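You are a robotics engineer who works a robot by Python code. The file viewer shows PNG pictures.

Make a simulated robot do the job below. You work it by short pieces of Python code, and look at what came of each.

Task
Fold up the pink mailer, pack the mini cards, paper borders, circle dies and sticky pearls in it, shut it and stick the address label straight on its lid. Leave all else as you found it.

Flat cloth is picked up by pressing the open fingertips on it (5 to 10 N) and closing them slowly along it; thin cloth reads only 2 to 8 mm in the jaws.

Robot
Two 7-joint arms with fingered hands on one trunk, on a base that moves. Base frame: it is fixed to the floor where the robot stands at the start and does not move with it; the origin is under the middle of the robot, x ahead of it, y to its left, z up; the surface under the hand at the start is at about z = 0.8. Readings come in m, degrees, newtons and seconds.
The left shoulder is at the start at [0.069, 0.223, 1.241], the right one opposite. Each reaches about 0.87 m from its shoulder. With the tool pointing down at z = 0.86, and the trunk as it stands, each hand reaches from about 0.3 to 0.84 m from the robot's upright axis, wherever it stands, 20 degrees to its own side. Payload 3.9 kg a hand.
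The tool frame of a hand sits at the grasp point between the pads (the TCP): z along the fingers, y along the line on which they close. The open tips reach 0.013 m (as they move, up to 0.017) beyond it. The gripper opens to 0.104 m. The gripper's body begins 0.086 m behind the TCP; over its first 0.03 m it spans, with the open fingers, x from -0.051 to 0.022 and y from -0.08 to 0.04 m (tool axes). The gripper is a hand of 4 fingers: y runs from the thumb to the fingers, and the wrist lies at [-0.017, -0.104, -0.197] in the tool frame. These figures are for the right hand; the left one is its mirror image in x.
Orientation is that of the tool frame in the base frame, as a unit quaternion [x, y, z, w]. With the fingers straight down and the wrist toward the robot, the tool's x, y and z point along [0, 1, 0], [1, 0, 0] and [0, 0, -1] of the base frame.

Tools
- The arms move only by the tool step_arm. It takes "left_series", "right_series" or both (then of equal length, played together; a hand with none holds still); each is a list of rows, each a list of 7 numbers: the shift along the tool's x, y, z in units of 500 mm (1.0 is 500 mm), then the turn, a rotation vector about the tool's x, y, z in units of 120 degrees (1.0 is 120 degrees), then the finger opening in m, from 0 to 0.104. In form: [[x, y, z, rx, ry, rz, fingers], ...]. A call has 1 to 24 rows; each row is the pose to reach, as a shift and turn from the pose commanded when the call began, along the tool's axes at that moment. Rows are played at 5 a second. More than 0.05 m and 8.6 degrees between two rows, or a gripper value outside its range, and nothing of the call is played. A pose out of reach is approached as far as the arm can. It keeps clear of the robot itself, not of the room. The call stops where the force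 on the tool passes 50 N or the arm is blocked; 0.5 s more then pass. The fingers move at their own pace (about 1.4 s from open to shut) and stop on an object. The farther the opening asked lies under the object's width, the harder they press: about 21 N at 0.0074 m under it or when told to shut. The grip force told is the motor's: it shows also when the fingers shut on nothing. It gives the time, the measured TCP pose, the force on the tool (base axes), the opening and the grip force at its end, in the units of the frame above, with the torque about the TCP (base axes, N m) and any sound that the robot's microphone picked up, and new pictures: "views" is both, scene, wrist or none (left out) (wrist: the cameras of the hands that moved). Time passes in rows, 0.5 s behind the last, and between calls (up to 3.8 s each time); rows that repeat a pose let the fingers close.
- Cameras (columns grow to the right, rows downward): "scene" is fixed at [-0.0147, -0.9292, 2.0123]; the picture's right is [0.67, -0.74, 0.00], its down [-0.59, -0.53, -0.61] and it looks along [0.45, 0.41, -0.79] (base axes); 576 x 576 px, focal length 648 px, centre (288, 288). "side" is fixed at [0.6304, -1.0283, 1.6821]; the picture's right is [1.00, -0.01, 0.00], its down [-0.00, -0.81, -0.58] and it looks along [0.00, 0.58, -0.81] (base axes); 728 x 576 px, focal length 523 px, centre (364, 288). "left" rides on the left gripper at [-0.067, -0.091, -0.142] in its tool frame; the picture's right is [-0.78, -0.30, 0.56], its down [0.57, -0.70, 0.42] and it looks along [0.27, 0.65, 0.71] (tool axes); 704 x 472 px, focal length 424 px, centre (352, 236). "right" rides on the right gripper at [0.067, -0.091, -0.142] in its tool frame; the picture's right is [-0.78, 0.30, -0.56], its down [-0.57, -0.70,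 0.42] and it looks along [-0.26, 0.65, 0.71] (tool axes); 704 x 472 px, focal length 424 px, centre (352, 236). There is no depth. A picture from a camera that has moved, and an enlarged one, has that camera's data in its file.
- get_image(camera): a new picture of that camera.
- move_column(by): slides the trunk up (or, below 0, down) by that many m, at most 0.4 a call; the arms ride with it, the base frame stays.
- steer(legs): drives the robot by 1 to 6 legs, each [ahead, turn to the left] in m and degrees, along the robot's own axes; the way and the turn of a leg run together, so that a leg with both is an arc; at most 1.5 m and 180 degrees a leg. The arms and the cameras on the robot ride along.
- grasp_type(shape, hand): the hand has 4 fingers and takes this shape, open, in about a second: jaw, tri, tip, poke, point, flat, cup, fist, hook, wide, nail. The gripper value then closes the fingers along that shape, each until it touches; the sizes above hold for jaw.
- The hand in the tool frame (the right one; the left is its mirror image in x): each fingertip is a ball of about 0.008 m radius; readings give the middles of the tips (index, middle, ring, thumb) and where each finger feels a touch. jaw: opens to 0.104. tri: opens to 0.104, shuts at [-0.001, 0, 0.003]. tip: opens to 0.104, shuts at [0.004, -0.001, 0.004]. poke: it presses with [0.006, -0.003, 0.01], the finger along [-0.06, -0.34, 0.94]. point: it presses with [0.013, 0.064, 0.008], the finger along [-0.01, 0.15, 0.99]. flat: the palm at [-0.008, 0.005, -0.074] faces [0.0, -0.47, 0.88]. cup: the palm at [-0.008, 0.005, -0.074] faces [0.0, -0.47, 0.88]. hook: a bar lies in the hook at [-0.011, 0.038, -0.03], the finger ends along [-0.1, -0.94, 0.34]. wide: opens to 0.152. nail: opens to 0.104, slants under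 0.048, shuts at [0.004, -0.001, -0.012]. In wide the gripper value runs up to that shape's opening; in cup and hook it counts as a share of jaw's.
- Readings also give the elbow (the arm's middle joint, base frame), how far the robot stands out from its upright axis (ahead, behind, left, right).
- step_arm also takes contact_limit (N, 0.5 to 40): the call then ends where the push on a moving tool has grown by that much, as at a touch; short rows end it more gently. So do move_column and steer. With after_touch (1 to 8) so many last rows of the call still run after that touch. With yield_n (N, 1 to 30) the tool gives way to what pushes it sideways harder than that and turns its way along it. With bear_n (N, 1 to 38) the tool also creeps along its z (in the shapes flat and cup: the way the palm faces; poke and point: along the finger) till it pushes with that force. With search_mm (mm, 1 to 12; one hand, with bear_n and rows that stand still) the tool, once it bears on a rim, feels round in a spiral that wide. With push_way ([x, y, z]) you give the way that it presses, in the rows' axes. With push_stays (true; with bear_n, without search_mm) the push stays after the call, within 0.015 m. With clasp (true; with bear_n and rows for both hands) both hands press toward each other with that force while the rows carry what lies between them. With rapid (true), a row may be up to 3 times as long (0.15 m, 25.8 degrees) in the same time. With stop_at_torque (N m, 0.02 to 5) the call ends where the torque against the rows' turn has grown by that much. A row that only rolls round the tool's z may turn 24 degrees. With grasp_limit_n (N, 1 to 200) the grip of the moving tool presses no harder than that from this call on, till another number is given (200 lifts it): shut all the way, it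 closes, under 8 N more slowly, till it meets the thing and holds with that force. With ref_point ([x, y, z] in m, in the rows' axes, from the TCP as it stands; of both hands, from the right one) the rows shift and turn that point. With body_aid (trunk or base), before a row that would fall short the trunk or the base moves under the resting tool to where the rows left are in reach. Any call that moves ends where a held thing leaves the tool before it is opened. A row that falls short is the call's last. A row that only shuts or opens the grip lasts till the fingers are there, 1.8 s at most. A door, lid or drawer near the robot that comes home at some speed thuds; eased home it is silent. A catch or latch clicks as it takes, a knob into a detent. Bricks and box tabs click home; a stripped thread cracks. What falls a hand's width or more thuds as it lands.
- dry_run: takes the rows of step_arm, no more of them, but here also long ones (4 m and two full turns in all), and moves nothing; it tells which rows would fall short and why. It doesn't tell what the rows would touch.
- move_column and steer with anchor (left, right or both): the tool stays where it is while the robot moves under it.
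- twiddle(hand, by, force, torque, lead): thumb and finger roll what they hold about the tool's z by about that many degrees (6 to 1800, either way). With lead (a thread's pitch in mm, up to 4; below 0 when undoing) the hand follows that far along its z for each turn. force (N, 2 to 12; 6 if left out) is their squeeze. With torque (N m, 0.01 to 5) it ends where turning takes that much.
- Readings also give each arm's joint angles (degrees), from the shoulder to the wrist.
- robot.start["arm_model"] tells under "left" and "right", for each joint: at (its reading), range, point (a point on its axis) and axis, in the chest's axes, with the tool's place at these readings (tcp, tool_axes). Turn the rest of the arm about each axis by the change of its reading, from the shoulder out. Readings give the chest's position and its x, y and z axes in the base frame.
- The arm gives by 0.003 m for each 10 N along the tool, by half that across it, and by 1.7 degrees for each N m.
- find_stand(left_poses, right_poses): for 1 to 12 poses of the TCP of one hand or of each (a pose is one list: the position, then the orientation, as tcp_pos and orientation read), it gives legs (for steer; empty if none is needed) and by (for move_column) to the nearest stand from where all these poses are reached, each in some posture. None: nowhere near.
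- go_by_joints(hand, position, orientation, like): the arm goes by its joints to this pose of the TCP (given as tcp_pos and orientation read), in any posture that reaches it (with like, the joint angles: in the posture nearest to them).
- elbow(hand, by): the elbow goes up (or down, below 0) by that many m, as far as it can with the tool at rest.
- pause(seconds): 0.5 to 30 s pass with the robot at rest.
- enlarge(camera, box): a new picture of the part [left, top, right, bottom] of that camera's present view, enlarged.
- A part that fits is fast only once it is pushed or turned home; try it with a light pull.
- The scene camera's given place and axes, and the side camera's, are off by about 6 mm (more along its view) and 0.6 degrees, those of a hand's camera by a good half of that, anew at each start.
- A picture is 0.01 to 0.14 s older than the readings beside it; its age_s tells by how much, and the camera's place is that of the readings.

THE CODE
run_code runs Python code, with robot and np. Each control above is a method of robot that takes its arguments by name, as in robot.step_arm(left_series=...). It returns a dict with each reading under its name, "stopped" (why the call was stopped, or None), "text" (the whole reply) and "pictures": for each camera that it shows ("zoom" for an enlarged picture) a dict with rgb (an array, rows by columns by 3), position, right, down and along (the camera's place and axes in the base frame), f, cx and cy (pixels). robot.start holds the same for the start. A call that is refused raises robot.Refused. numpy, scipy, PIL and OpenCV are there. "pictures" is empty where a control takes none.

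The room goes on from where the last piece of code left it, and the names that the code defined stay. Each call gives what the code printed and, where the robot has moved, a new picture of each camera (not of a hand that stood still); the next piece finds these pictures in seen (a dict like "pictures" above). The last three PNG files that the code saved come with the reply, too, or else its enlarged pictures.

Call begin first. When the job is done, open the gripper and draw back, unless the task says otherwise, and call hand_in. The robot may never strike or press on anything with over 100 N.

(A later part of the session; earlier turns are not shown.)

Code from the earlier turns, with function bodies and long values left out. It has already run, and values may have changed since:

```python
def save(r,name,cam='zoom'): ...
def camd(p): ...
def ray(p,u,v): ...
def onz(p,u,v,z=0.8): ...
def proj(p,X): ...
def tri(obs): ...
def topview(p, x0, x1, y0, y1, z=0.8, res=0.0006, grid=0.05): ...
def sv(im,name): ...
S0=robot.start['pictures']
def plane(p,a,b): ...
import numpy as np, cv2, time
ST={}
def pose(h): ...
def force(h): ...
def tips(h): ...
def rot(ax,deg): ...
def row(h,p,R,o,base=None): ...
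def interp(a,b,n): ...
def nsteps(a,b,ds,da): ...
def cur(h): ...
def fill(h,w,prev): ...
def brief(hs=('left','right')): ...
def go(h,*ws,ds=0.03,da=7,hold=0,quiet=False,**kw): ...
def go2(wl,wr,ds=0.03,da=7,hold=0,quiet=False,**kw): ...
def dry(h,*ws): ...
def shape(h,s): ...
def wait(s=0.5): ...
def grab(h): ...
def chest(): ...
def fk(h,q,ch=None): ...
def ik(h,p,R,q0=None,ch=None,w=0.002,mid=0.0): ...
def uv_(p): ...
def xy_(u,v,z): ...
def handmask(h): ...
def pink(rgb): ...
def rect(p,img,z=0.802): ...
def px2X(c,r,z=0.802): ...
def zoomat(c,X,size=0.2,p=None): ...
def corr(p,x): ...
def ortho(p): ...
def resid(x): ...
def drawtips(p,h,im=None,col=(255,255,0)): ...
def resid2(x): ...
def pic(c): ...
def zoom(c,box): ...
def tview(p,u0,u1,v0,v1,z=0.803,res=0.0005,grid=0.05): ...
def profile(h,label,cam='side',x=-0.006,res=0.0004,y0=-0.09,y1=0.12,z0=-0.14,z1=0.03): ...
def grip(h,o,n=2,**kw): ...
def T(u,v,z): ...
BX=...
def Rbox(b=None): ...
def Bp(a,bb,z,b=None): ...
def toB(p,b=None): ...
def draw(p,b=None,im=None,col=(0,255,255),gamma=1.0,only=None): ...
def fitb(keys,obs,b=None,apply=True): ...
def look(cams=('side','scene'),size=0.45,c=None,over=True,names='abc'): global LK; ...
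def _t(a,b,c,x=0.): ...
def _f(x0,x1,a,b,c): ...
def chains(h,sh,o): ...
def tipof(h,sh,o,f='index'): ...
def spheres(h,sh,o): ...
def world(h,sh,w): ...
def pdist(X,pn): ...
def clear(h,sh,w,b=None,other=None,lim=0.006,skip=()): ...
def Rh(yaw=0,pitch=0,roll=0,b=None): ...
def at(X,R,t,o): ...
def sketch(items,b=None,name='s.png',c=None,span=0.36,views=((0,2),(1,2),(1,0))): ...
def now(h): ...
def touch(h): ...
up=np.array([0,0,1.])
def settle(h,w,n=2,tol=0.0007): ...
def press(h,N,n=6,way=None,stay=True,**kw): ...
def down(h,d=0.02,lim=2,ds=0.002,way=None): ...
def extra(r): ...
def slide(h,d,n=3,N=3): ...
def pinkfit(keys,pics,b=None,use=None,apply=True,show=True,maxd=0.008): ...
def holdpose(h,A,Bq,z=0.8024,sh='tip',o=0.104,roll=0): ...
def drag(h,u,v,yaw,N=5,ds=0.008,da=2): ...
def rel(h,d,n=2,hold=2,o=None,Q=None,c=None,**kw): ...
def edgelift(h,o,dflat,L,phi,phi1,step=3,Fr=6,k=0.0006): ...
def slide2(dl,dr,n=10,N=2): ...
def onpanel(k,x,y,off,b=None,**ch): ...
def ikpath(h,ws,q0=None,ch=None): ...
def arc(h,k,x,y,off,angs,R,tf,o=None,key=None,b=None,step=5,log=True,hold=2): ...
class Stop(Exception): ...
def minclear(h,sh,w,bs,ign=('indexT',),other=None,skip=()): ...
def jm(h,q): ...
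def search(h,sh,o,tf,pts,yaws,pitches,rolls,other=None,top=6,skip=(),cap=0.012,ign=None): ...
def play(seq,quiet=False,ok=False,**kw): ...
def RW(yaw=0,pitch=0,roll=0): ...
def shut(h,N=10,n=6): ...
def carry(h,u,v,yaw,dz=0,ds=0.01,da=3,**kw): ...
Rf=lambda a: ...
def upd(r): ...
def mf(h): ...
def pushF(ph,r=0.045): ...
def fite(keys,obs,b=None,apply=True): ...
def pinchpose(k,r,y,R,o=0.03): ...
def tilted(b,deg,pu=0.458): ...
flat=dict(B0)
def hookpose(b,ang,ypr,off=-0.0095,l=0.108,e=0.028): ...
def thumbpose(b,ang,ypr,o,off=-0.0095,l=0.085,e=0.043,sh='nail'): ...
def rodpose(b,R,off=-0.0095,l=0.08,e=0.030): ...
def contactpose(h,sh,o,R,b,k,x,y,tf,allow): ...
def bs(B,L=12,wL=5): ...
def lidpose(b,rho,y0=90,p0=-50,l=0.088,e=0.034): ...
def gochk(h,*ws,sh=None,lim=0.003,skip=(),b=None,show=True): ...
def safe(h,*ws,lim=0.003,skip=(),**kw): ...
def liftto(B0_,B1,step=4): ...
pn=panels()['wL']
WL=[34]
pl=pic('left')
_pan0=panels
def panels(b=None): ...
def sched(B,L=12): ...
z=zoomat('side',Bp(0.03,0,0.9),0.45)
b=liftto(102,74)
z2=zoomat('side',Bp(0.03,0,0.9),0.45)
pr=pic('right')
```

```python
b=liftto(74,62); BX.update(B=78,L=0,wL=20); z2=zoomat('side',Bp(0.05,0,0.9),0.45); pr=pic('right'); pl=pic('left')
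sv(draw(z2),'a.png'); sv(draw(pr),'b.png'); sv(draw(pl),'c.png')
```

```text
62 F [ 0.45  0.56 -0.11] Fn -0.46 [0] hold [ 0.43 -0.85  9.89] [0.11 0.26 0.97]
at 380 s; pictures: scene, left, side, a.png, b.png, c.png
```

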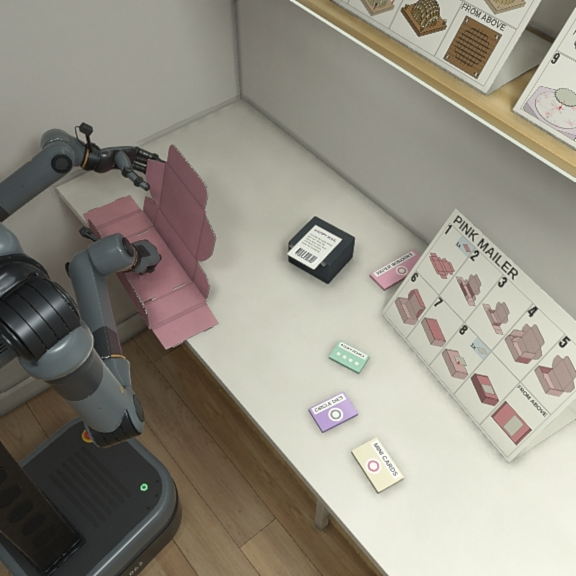

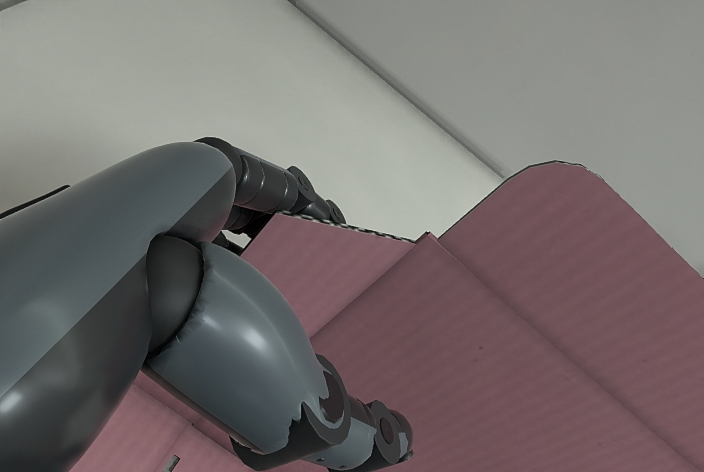

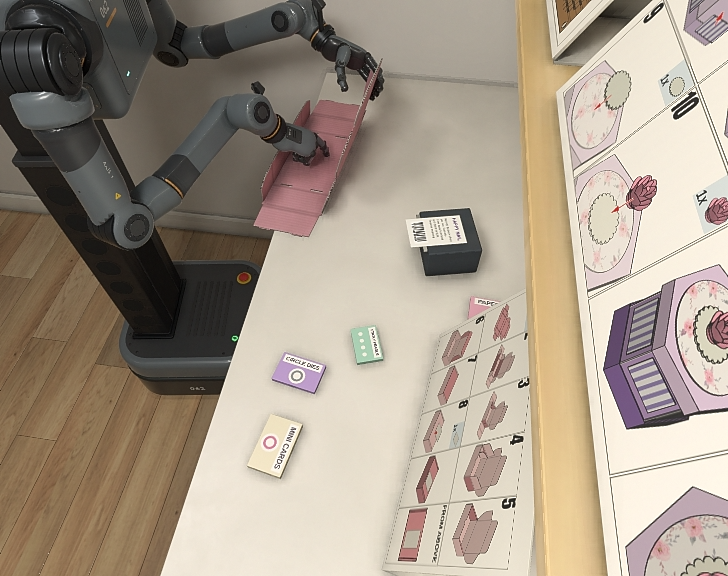

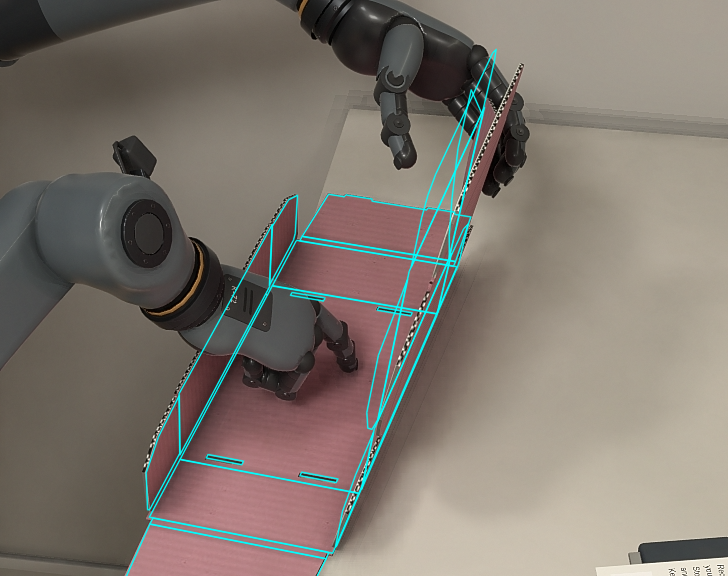

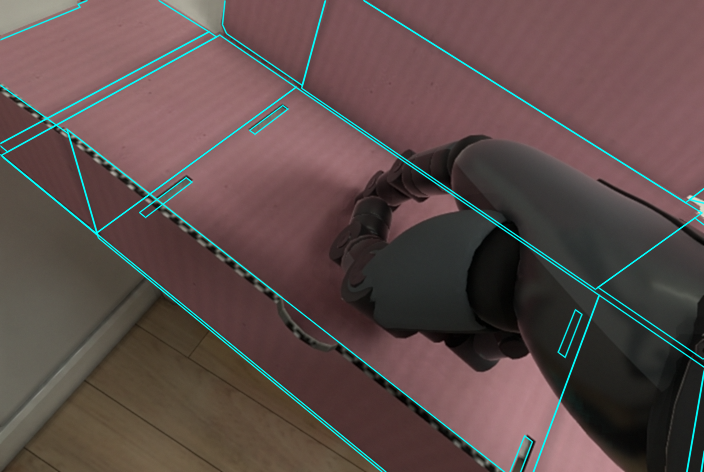

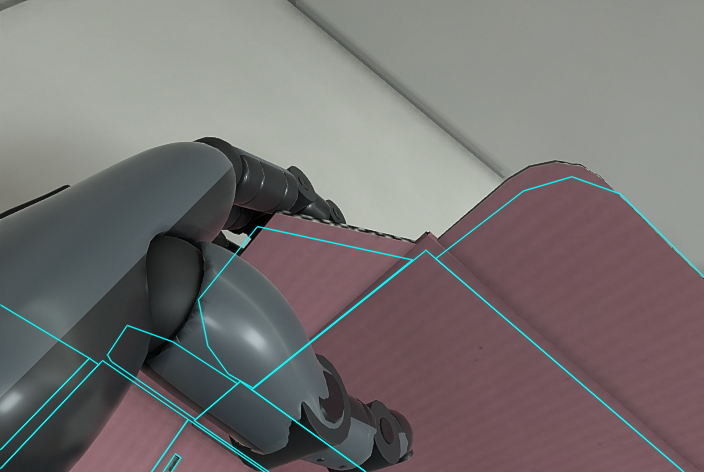

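```python
cur_=62
for B in (54,46,38):
    b=liftto(cur_,B); cur_=B
    if not ST.get('left_touch'): break
BX.update(B=62,L=0,wL=20); z2=zoomat('side',Bp(0.05,0,0.9),0.45); pr=pic('right'); pl=pic('left'); zc_=zoomat('scene',Bp(0.05,0,0.9),0.45)
pinkfit(['B','L','wL','T'],[pl,zc_],use=['L','T','wL','wR','eBR','eBL'],maxd=0.02)
sv(draw(z2),'a.png'); sv(draw(zc_),'b.png'); sv(draw(pl),'c.png')
```

```text
54 F [ 0.54 -0.28 -0.32] Fn -0.63 [] hold [ 0.37 -0.94 10.72] [0.14 0.26 0.97]
{'B': 69.7933, 'L': -1.7897, 'wL': 22.3805, 'T': 1.9596} n 76 med 0.38
at 381 s; pictures: scene, left, side, a.png, b.png, c.png
```

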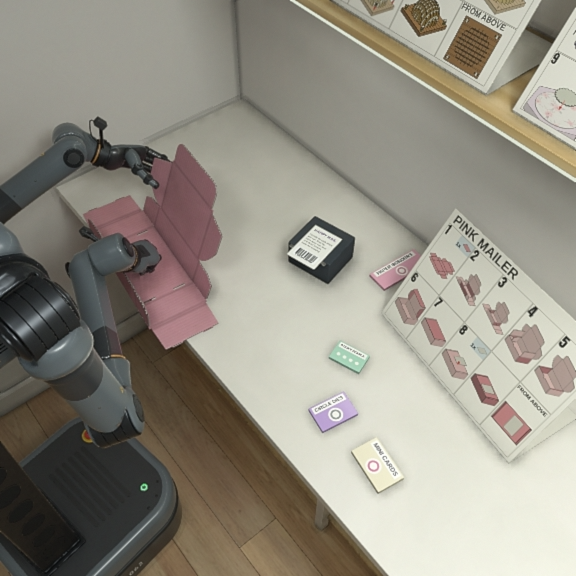

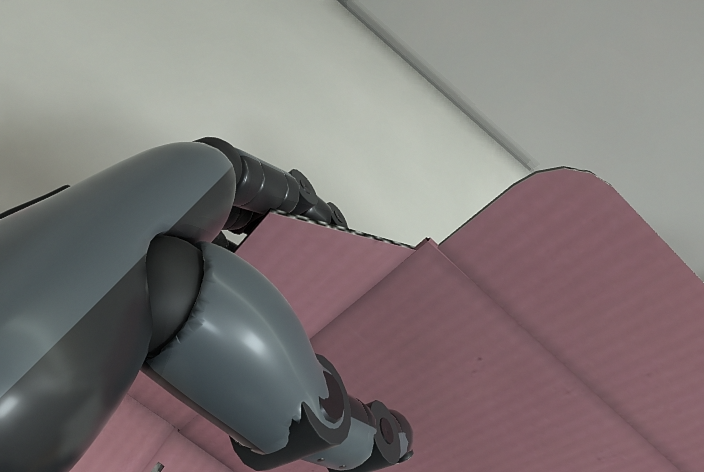

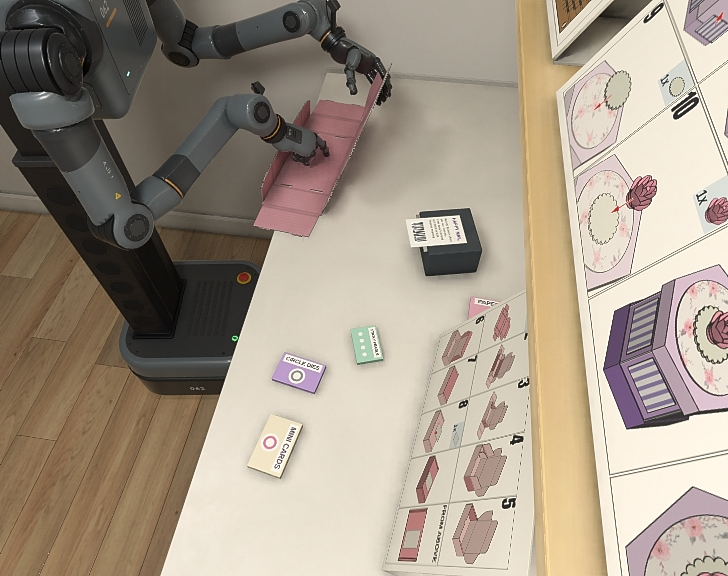

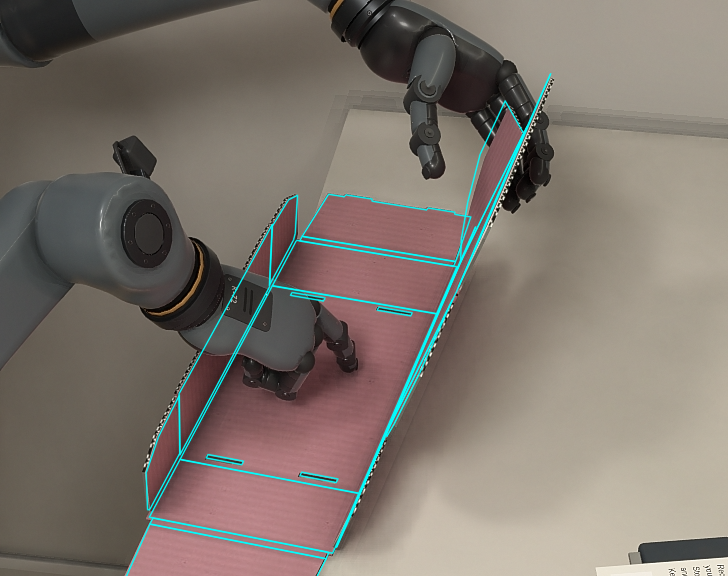

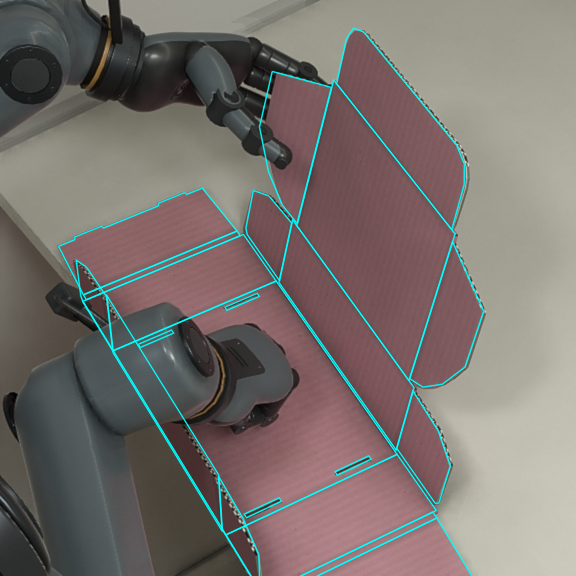

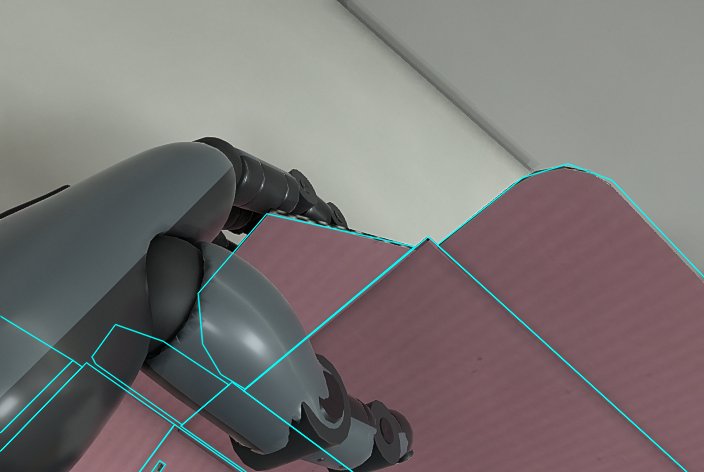

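```python
b=liftto(54,80); b=liftto(80,95); b=liftto(95,106)
for i in range(3):
    wait(4); print(mf('left'))
b=liftto(106,92); b=liftto(92,80); b=liftto(80,68)
BX.update(B=78,L=0,wL=22); pl=pic('left'); zc_=zoomat('scene',Bp(0.05,0,0.9),0.45)
pinkfit(['B','L','wL','T'],[pl,zc_],use=['L','T','wL','wR','eBR','eBL'],maxd=0.025)
sv(draw(zc_),'b.png'); sv(draw(pl),'c.png')
```

```text
80 F [ 0.15  0.4  -0.2 ] Fn -0.14 [2] hold [ 0.43 -0.83 10.09] [0.05 0.26 0.98]
95 F [1.46 0.18 0.06] Fn -1.42 [2] hold [-0.24 -0.91 10.6 ] [-0.    0.27  1.  ]
106 F [ 1.52 -0.06  0.38] Fn -1.52 [2] hold [ 0.31 -1.12 10.41] [-0.03  0.27  1.01]
   | left_mean force: [1.17, 0.1, 0.4] | left_touch: [-, -, [0.0359, 0.0371, 0.0008], -] | right_mean force: [-0.44, -1.0, 10.01]
[1.1 0.4 0.4]
   | left_mean force: [0.99, 0.06, 0.11] | left_touch: [-, -, [0.0358, 0.0366, 0.0011], -] | right_mean force: [-0.4, -0.95, 10.3]
[0.94 0.32 0.11]
   | left_mean force: [0.96, 0.11, 0.38] | left_touch: [-, -, [0.0361, 0.037, 0.0012], -] | right_mean force: [-0.21, -1.01, 10.21]
[0.9  0.36 0.38]
92 F [-0.03  0.63 -0.21] Fn 0.08 [] hold [-0.09 -1.38  9.99] [0.01 0.26 0.99]
80 F [0.84 0.04 0.01] Fn -0.84 [] hold [-0.63 -0.88 10.2 ] [0.05 0.27 0.98]
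68 F [-0.06  0.08 -0.18] Fn 0.03 [] hold [-0.22 -0.56  9.94] [0.09 0.26 0.97]
{'B': 89.2286, 'L': -12.2387, 'wL': 65.9972, 'T': 32.9691} n 70 med 0.16
at 402 s; pictures: scene, left, side, b.png, c.png
```

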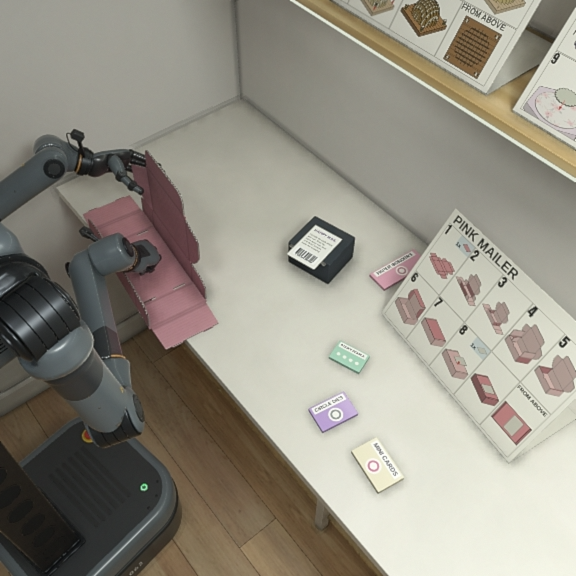

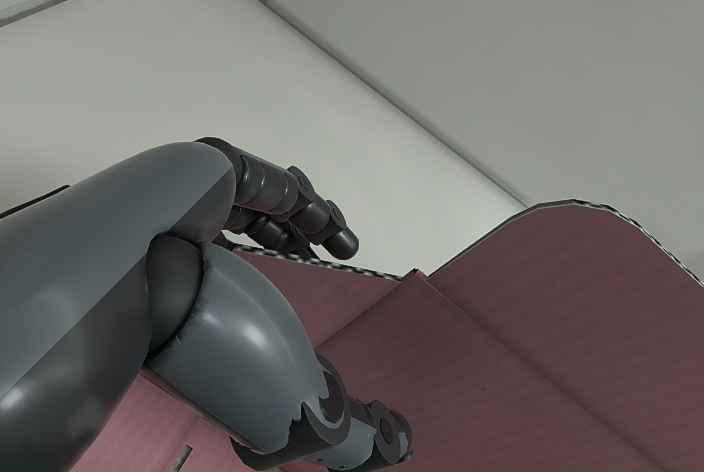

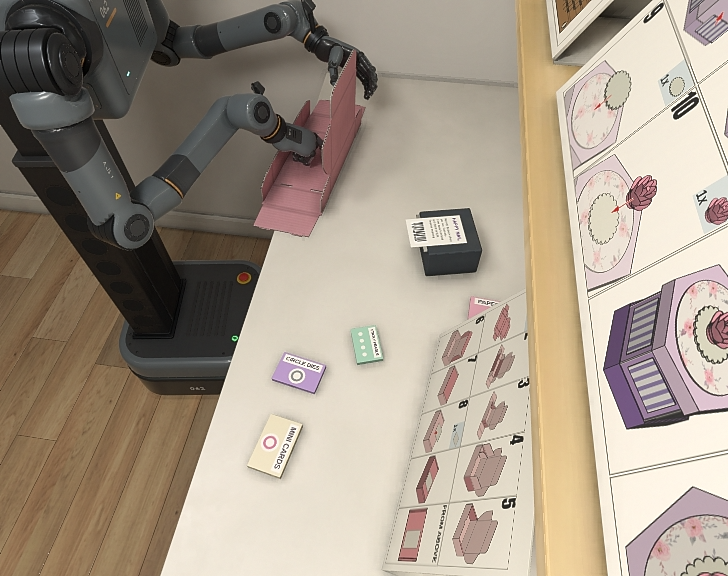

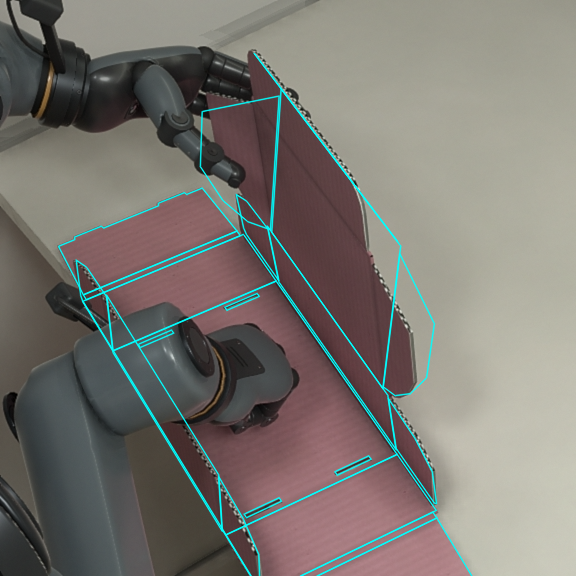

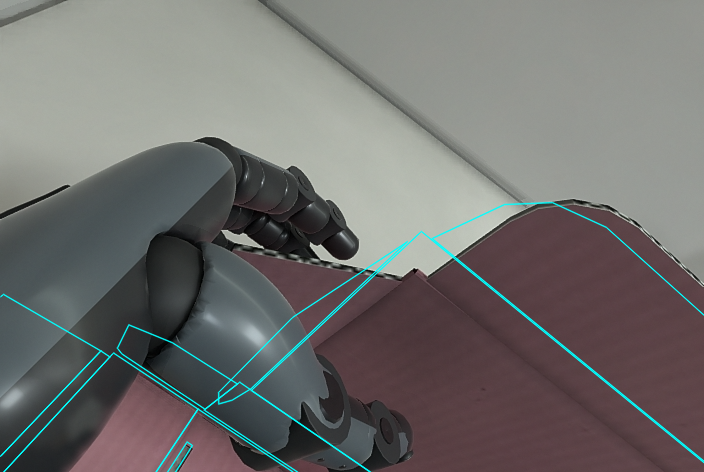

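```python
BX.update(B=88,L=0,wL=22,T=0)
fite(['B','L','wL','T'],[(zc_,'L',1,(371,255)),(zc_,'L',0,(386,390)),(zc_,'wL',4,(207,93)),(pl,'L',2,(416,269)),(zc_,'T',(3,4),(300,107)),(pl,'T',(3,4),(660,239))])
p,R=pose('left'); lb=Rbox()[:,1]
safe('left',(p+lb*0.06+Rbox()[:,0]*0.008,R),(Bp(0.0,0.2,0.96),Rh(-20,10,0)),lim=0.001); print(uv_(ST['left_elbow']),ST['left_joint angles'])
z=zoomat('side',Bp(0.0,0,0.88),0.45); zc_=zoomat('scene',Bp(0.0,0,0.88),0.45); pl=pic('left')
pinkfit(['B','L','wL','T','F','wR'],[z,zc_,pl],maxd=0.005)
sv(draw(z),'a.png'); sv(draw(zc_),'b.png'); sv(draw(pl),'c.png')
```

```text
{'B': 87.4304, 'L': -0.0189, 'wL': 18.6529, 'T': -0.8557} res mm [-0.1  0.1 -0.5 -1.9 -1.2 -2.  -1.  -0.9 -0.1  0.5]
path clearance left 5.1 ('wL', 'thumbT')
[0.0675 0.4026 1.0837] [-9.4, 57.3, -2.1, 131.0, 60.9, -54.7, -4.4]
{'B': 87.4827, 'L': -0.5475, 'wL': 20.1266, 'T': -0.284, 'F': 97.3711, 'wR': 2.208} n 306 med 0.59
at 406 s; pictures: scene, left, side, a.png, b.png, c.png
```

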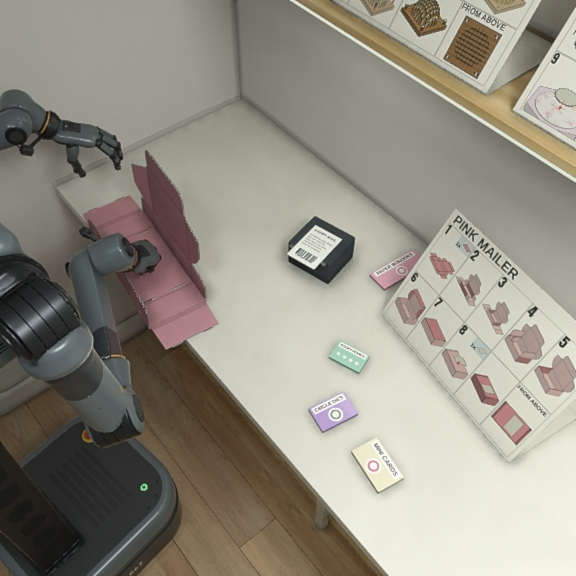

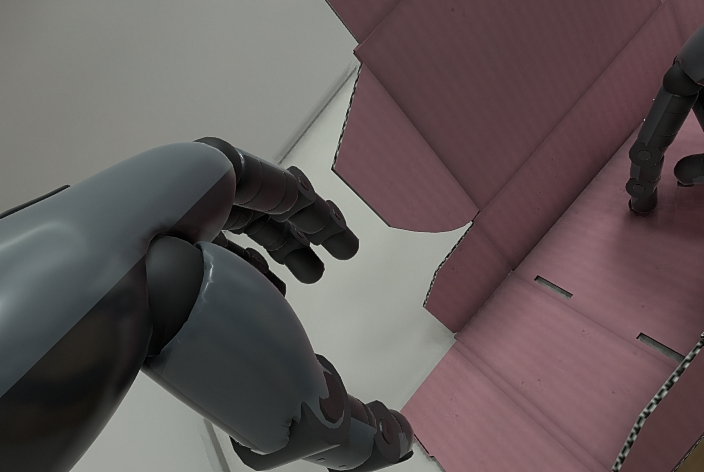

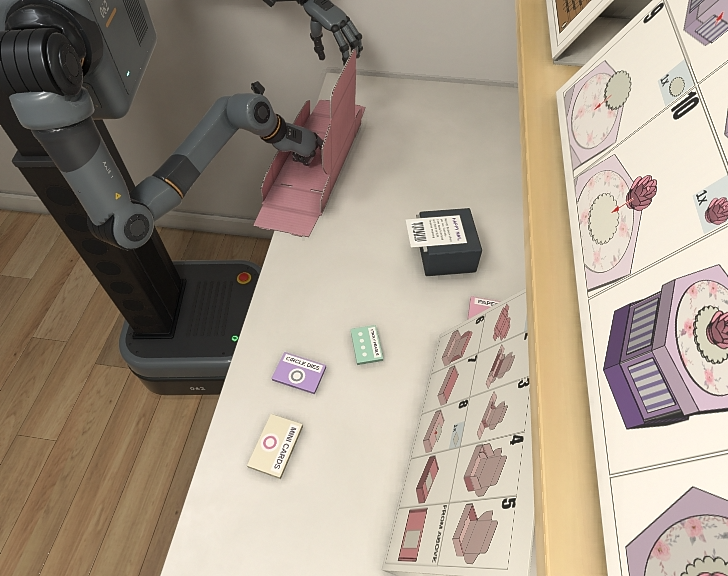

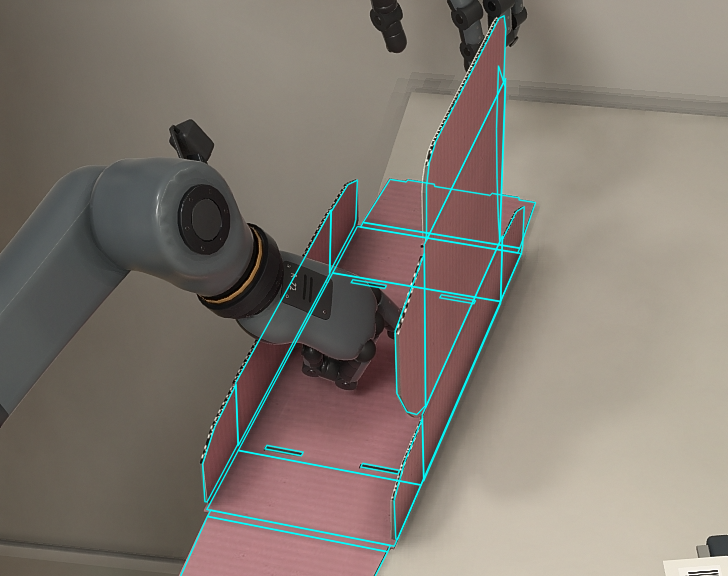

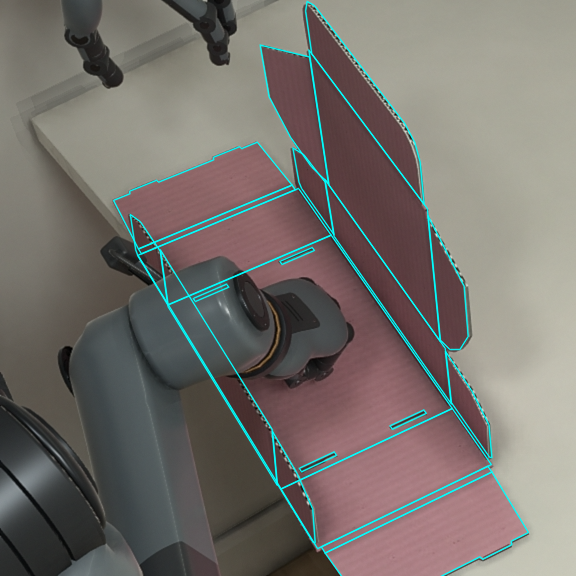

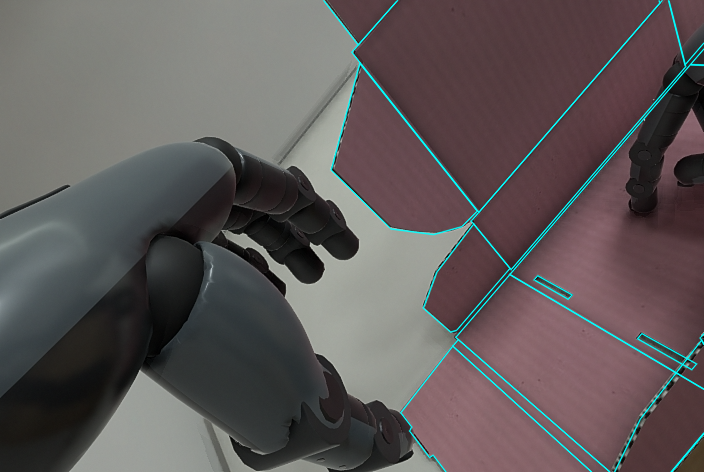

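```python
HOLD='x'
r=upd(robot.elbow(hand='left',by=-0.09)); extra(r); print(uv_(ST['left_elbow']))
p,R=pose('right'); go('right',(p+up*0.012,R),quiet=True); safe('right',(p+up*0.10-Rbox()[:,0]*0.01,R),lim=0.0)
z=zoomat('side',Bp(0.0,0,0.88),0.45); zc_=zoomat('scene',Bp(0.0,0,0.88),0.45); pinkfit(['u','v','yaw','B','F'],[z,zc_],maxd=0.005)
wP=pinchpose('F',0.047,-0.028,Rh(4,-3,0))
safe('right',(wP[0]+up*0.075-Rbox()[:,0]*0.03,wP[1])); shape('right','jaw')
safe('right',(wP[0]+up*0.045,wP[1],0.03),hold=1); settle('right',(wP[0]+up*0.045,wP[1],0.03)); safe('right',wP,ds=0.01,hold=1); shut('right',15)
print(uv_(ST['left_elbow']))
carry('right',0.55,-0.06,0)
z=zoomat('side',Bp(0.0,0,0.88),0.5); pinkfit(['u','v','yaw'],[z],maxd=0.02,use=['iR','iL','sR','sL','F']); sv(draw(z),'a.png')
```

```text
| right_touch: [[0.0089, 0.0699, 0.0053], -, -, -]
[0.0886 0.3175 0.9968]
path clearance right 15.8 ('floor', 'indexT')
{'u': 0.4997, 'v': 0.0703, 'yaw': -6.927, 'B': 87.2919, 'F': 97.9936} n 278 med 0.55
path clearance right 55.9 ('F', 'indexT')
path clearance right 23.8 ('F', 'indexT')
path clearance right 10.6 ('F', 'indexT')
   | left_mean force: [0.04, 0.01, 0.05] | right_mean force: [0.16, -0.11, 0.73] | right_touch: [[0.0079, 0.0016, 0.0054], [-0.0114, 0.0, 0.0029], [-0.0297, -0.0013, 0.0003], [-0.0012, -0.0018, 0.0032]]
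right p [ 0.4329 -0.0112  0.8529] F [0.7, -0.4, 1.8] T [0.08, -0.05, 0.01] op 0.0 gf 14.8 elb [0.2032, -0.3109, 0.9561]
[0.0869 0.3173 0.9976]
   | left_mean force: [0.2, -0.08, 0.47] | right_mean force: [-0.04, 0.74, 2.49] | right_touch: [[0.0078, 0.0018, 0.0059], [-0.0107, -0.0001, 0.0031], [-0.0293, -0.0005, 0.0002], [-0.0009, -0.0021, 0.0044]]
right p [ 0.4647 -0.1553  0.8523] F [-0.2, 0.0, 1.8] T [0.0, 0.0, 0.03] op 0.0 gf 15.2 elb [0.168, -0.4402, 0.9844]
{'u': 0.5481, 'v': -0.059, 'yaw': 0.1597} n 43 med 0.3
at 421 s; pictures: scene, right, side, a.png
```

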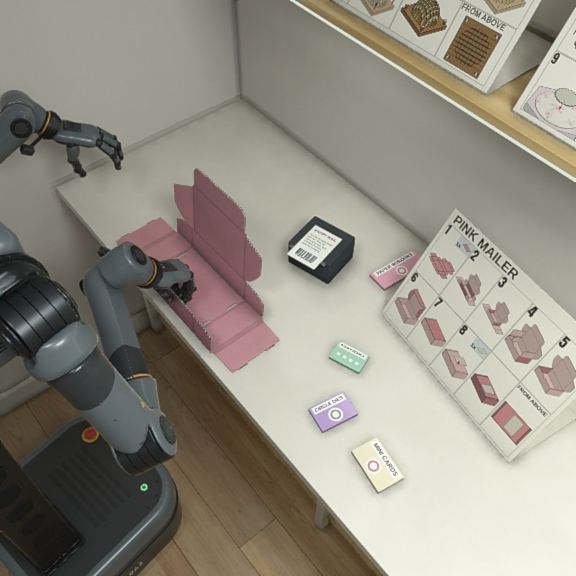

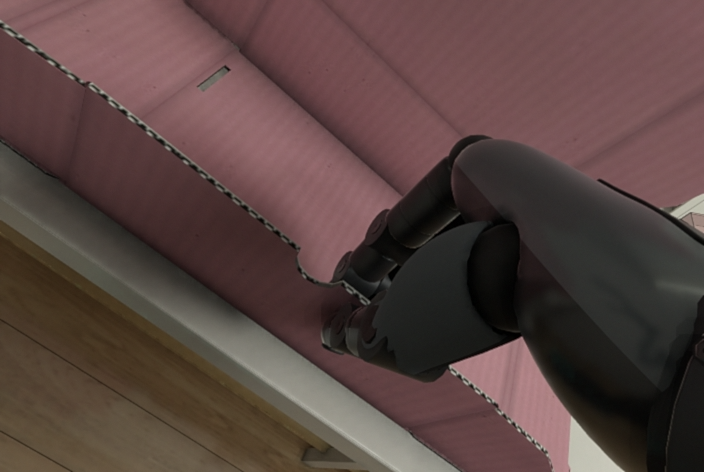

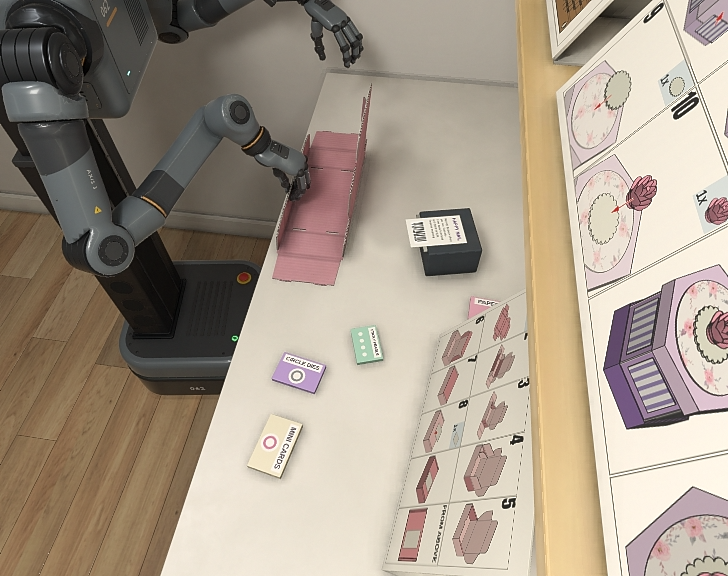

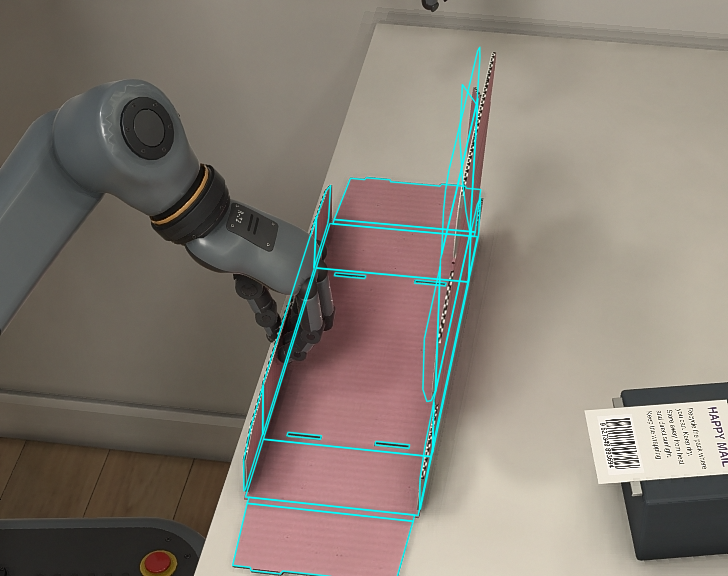

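```python
grip('right',0.03,3); p,R=pose('right'); go('right',(p+up*0.05,R),(T(0.45,-0.25,0.98),RW(20,0,0)),quiet=True)
def fitall(keys,cams=('side','scene'),size=0.5,maxd=0.008,use=None,c=None,names='ab',extra_=()):
    global LK
    c=Bp(0.0,0,0.88) if c is None else c
    LK={cam:(zoomat(cam,c,size) if cam in('side','scene') else pic(cam)) for cam in cams}
    if keys: pinkfit(keys,list(LK.values()),maxd=maxd,use=use)
    for n,(cam,p) in zip(names,LK.items()): sv(draw(p),n+'.png')
BX['B']=84; fitall(['u','v','yaw','B','F','L'],names='')
safe('left',(T(0.45,0.16,0.98),RW(-10,0,0)))
print(uv_([*ST['robot x, y, heading'][:2],0]),ST['stands out'],uv_(ST['left_elbow']))
```

```text
| right hand out of reach, approached as far as the arm can: row 5 (row 5: the arm would meet the robot's body; short by 0.01 m and 1.0 degrees)
Traceback (most recent call last):
  File "code74", line 2, in <module>
    grip('right',0.03,3); p,R=pose('right'); go('right',(p+up*0.05,R),(T(0.45,-0.25,0.98),RW(20,0,0)),quiet=True)
                                             ~~^^^^^^^^^^^^^^^^^^^^^^^^^^^^^^^^^^^^^^^^^^^^^^^^^^^^^^^^^^^^^^^^^^
  File "code44", line 11, in play
    if not ok and not(('contact_limit' in kw or 'stop_at_torque' in kw) and 'changed by as much' in r['text']): raise Stop(str(r['stopped']))
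                                                                                                                ^^^^^^^^^^^^^^^^^^^^^^^^^^^^^
Stop: None
at 425 s; pictures: scene, right, side
```

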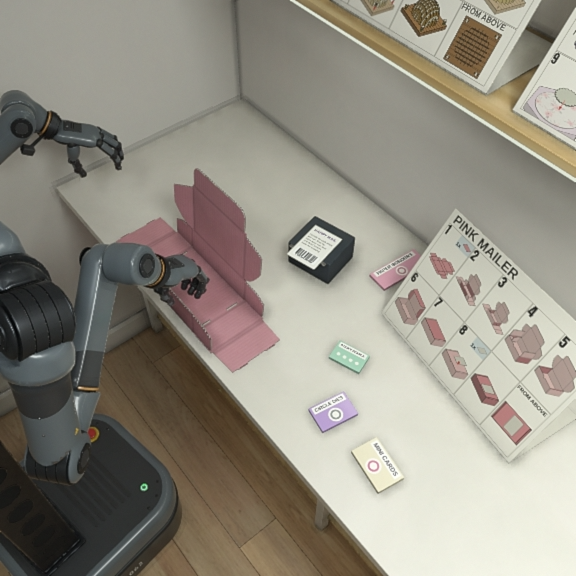

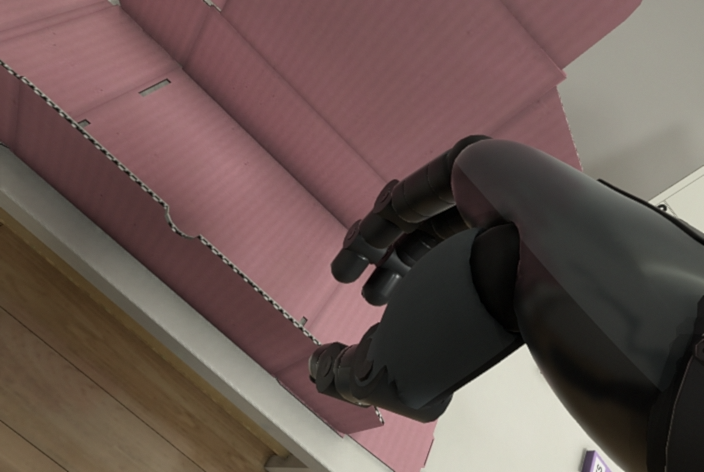

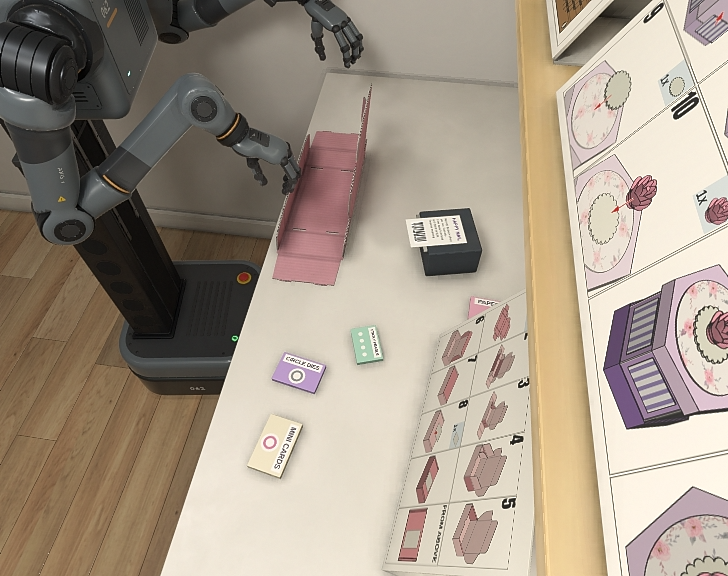

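```python
def fitall(keys,cams=('side','scene'),size=0.5,maxd=0.008,use=None,c=None,names='ab'):
    global LK
    c=Bp(0.0,0,0.88) if c is None else c
    LK={cam:(zoomat(cam,c,size) if cam in('side','scene') else pic(cam)) for cam in cams}
    if keys: pinkfit(keys,list(LK.values()),maxd=maxd,use=use)
    for n,(cam,p) in zip(names,LK.items()): sv(draw(p),n+'.png')
BX['B']=84; fitall(['u','v','yaw','B','F','L'],names='')
print(uv_(onz(S0['scene'],321,524,0.0)))
safe('left',(T(0.50,0.16,0.96),RW(0,0,0)))
r=upd(robot.move_column(by=0.2)); extra(r); print(uv_(pose('left')[0]),uv_(pose('right')[0]),uv_(ST['left_elbow']))
r=upd(robot.steer(legs=[[-0.07,0],[0,-64],[0.07,0],[0,55.2]])); extra(r)
print(uv_([*ST['robot x, y, heading'][:2],0]),ST['robot x, y, heading'],uv_(pose('left')[0]),uv_(pose('right')[0]))
fitall(['u','v','yaw','B','F','L'])
```

```text
{'u': 0.5485, 'v': -0.0594, 'yaw': 0.2525, 'B': 80.6471, 'F': 98.2905, 'L': 5.4714} n 317 med 0.31
[ 0.5999 -0.4982  0.    ]
path clearance left 47.8 ('WALL', 'wrist')
[0.4986 0.1614 1.162 ] [ 0.4696 -0.1482  1.1305] [0.1166 0.2673 1.1738]
[ 0.0493 -0.1388  0.    ] [0.0286, -0.1445, -12.6] [ 0.5116 -0.0076  1.1613] [ 0.4107 -0.3024  1.1306]
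{'u': 0.5485, 'v': -0.0594, 'yaw': 0.2517, 'B': 80.7036, 'F': 98.375, 'L': 5.406} n 331 med 0.3
at 437 s; pictures: scene, right, left, side, a.png, b.png
```

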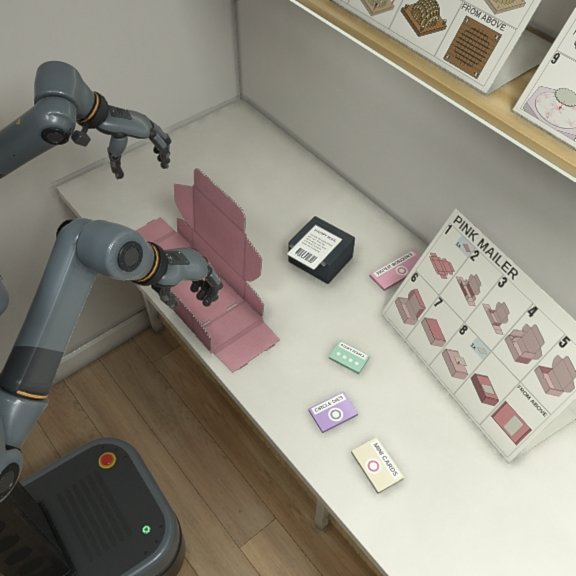

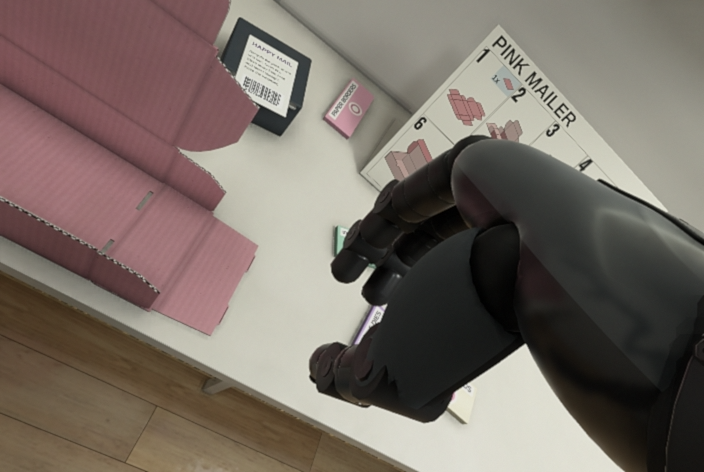

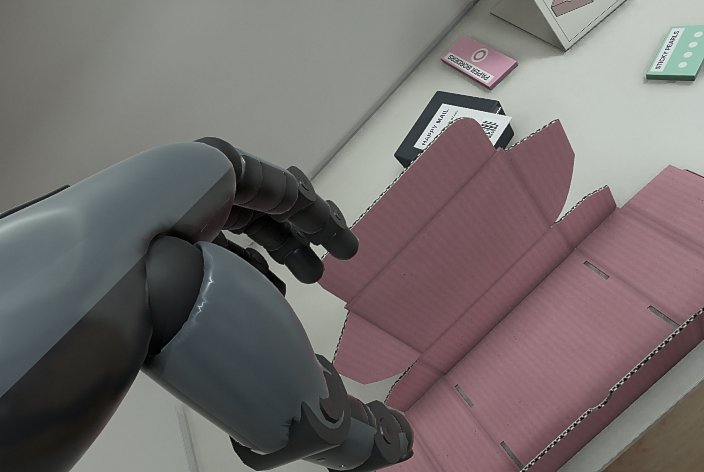

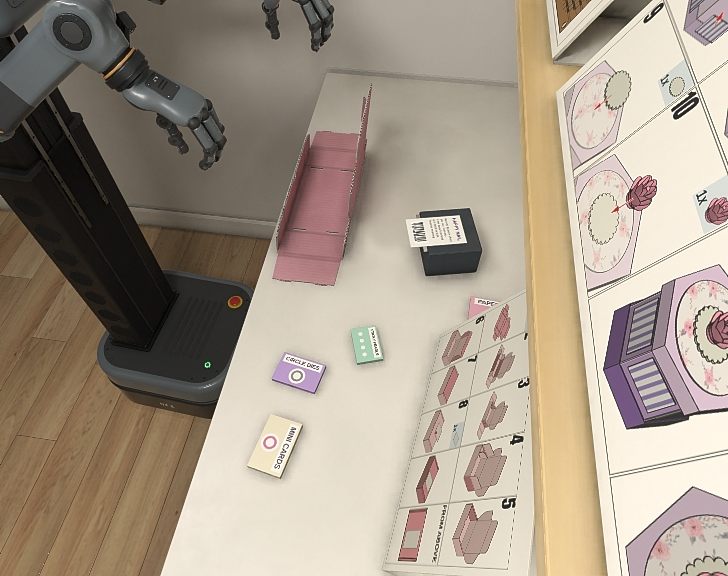

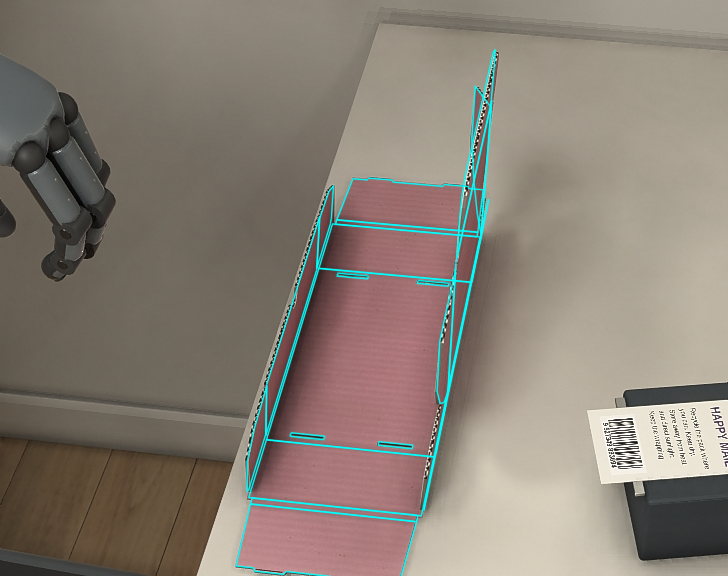

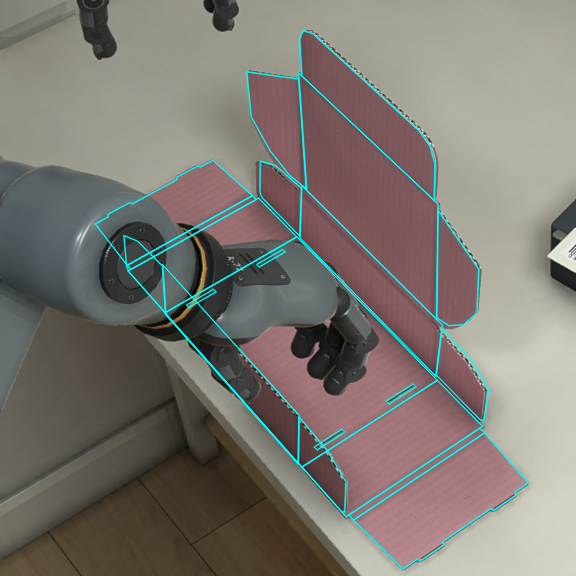

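```python
r=upd(robot.steer(legs=[[0,4.3]])); extra(r); print(ST['robot x, y, heading'])
go2([(T(0.50,0.16,1.14),RW(-10,0,0))],[(T(0.50,-0.26,1.12),RW(10,0,0))],quiet=True)
r=upd(robot.move_column(by=-0.17)); extra(r); print(ST['chest position'],ST['left_joint angles'],ST['right_joint angles'])
shape('right','point'); wait(0.5)
fitall(['u','v','yaw','B','F','L','wL','wR'],cams=('left','right','side'),names='ab')
flat=dict(BX); flat.update(B=0,L=0)
Rho=Rh(25,-10,25); wH=at(Bp(0.02,0.0,0.8104),Rho,tipof('right','point',0),0.104)
b,w=sched(110); print(clear('right','point',wH,b,other=('left','jaw',w),lim=0.015),ikpath('right',[wH]),ikpath('left',[w]))
X1,b1=onpanel('F',0.05,0.07,0.0095,F=100); X2,b2=onpanel('F',0.05,0.07,0.0095,F=65)
search('left','poke',0,'index',[(X1,b1),(X2,b2)],range(-90,1,15),range(-10,31,10),(-15,0,15),other=[('right','point',wH)],cap=0.006);
```

```text
[0.0255, -0.138, -8.2]
[0.03, -0.1409, 1.273] [-12.1, 28.6, -0.1, 136.7, 26.7, -82.7, 8.9] [-5.8, 13.2, -29.4, 132.6, -4.3, -86.6, 21.0]
   | left_mean force: [0.02, 0.27, 0.09] | right_mean force: [0.1, 0.02, 0.25]
{'u': 0.548, 'v': -0.0591, 'yaw': 0.218, 'B': 80.173, 'F': 98.877, 'L': 7.3343, 'wL': 18.9644, 'wR': 2.3608} n 311 med 0.31
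{'floor': ('indexT', -0.0), 'B': ('ring1', 2.7), 'L': ('palm', -3.3), 'wR': ('wrist', 0.8), 'table': ('indexT', 2.4)} [(array([  7.,   6., -32.,  97.,  27., -69.,  14.]), np.float64(0.0), np.float64(0.0), array([ 0.18, -0.37,  0.99]))] [(array([-33.,   0.,  -7., 129.,  42., -30.,  29.]), np.float64(0.0), np.float64(0.0), array([-0.02,  0.08,  1.01]))]
(-45, -10, -15) clear 5.6 ('F', 'index2') [ -2.  29. -19. 119.  48. -82. -11.] [0.13 0.22 1.01]
(0, -10, 15) clear 5.5 ('F', 'index2') [ -8.  15. -38. 119. -21. -90.  33.] [0.1  0.14 0.99]
(-30, -10, -15) clear 6.2 ('F', 'index2') [ -8.  25. -18. 122.  37. -78.   1.] [0.11 0.2  1.01]
(-60, -10, -15) clear 4.5 ('F', 'index2') [  3.  31. -21. 115.  56. -86. -23.] [0.16 0.23 1.02]
(-15, -10, -15) clear 6.1 ('F', 'index2') [-13.  21. -19. 125.  25. -76.  13.] [0.08 0.18 1.  ]
(0, -10, 0) clear 5.4 ('F', 'index2') [-13.  16. -30. 124.  -6. -82.  31.] [0.07 0.15 0.99]
at 445 s; pictures: scene, right, left, side, a.png, b.png
```

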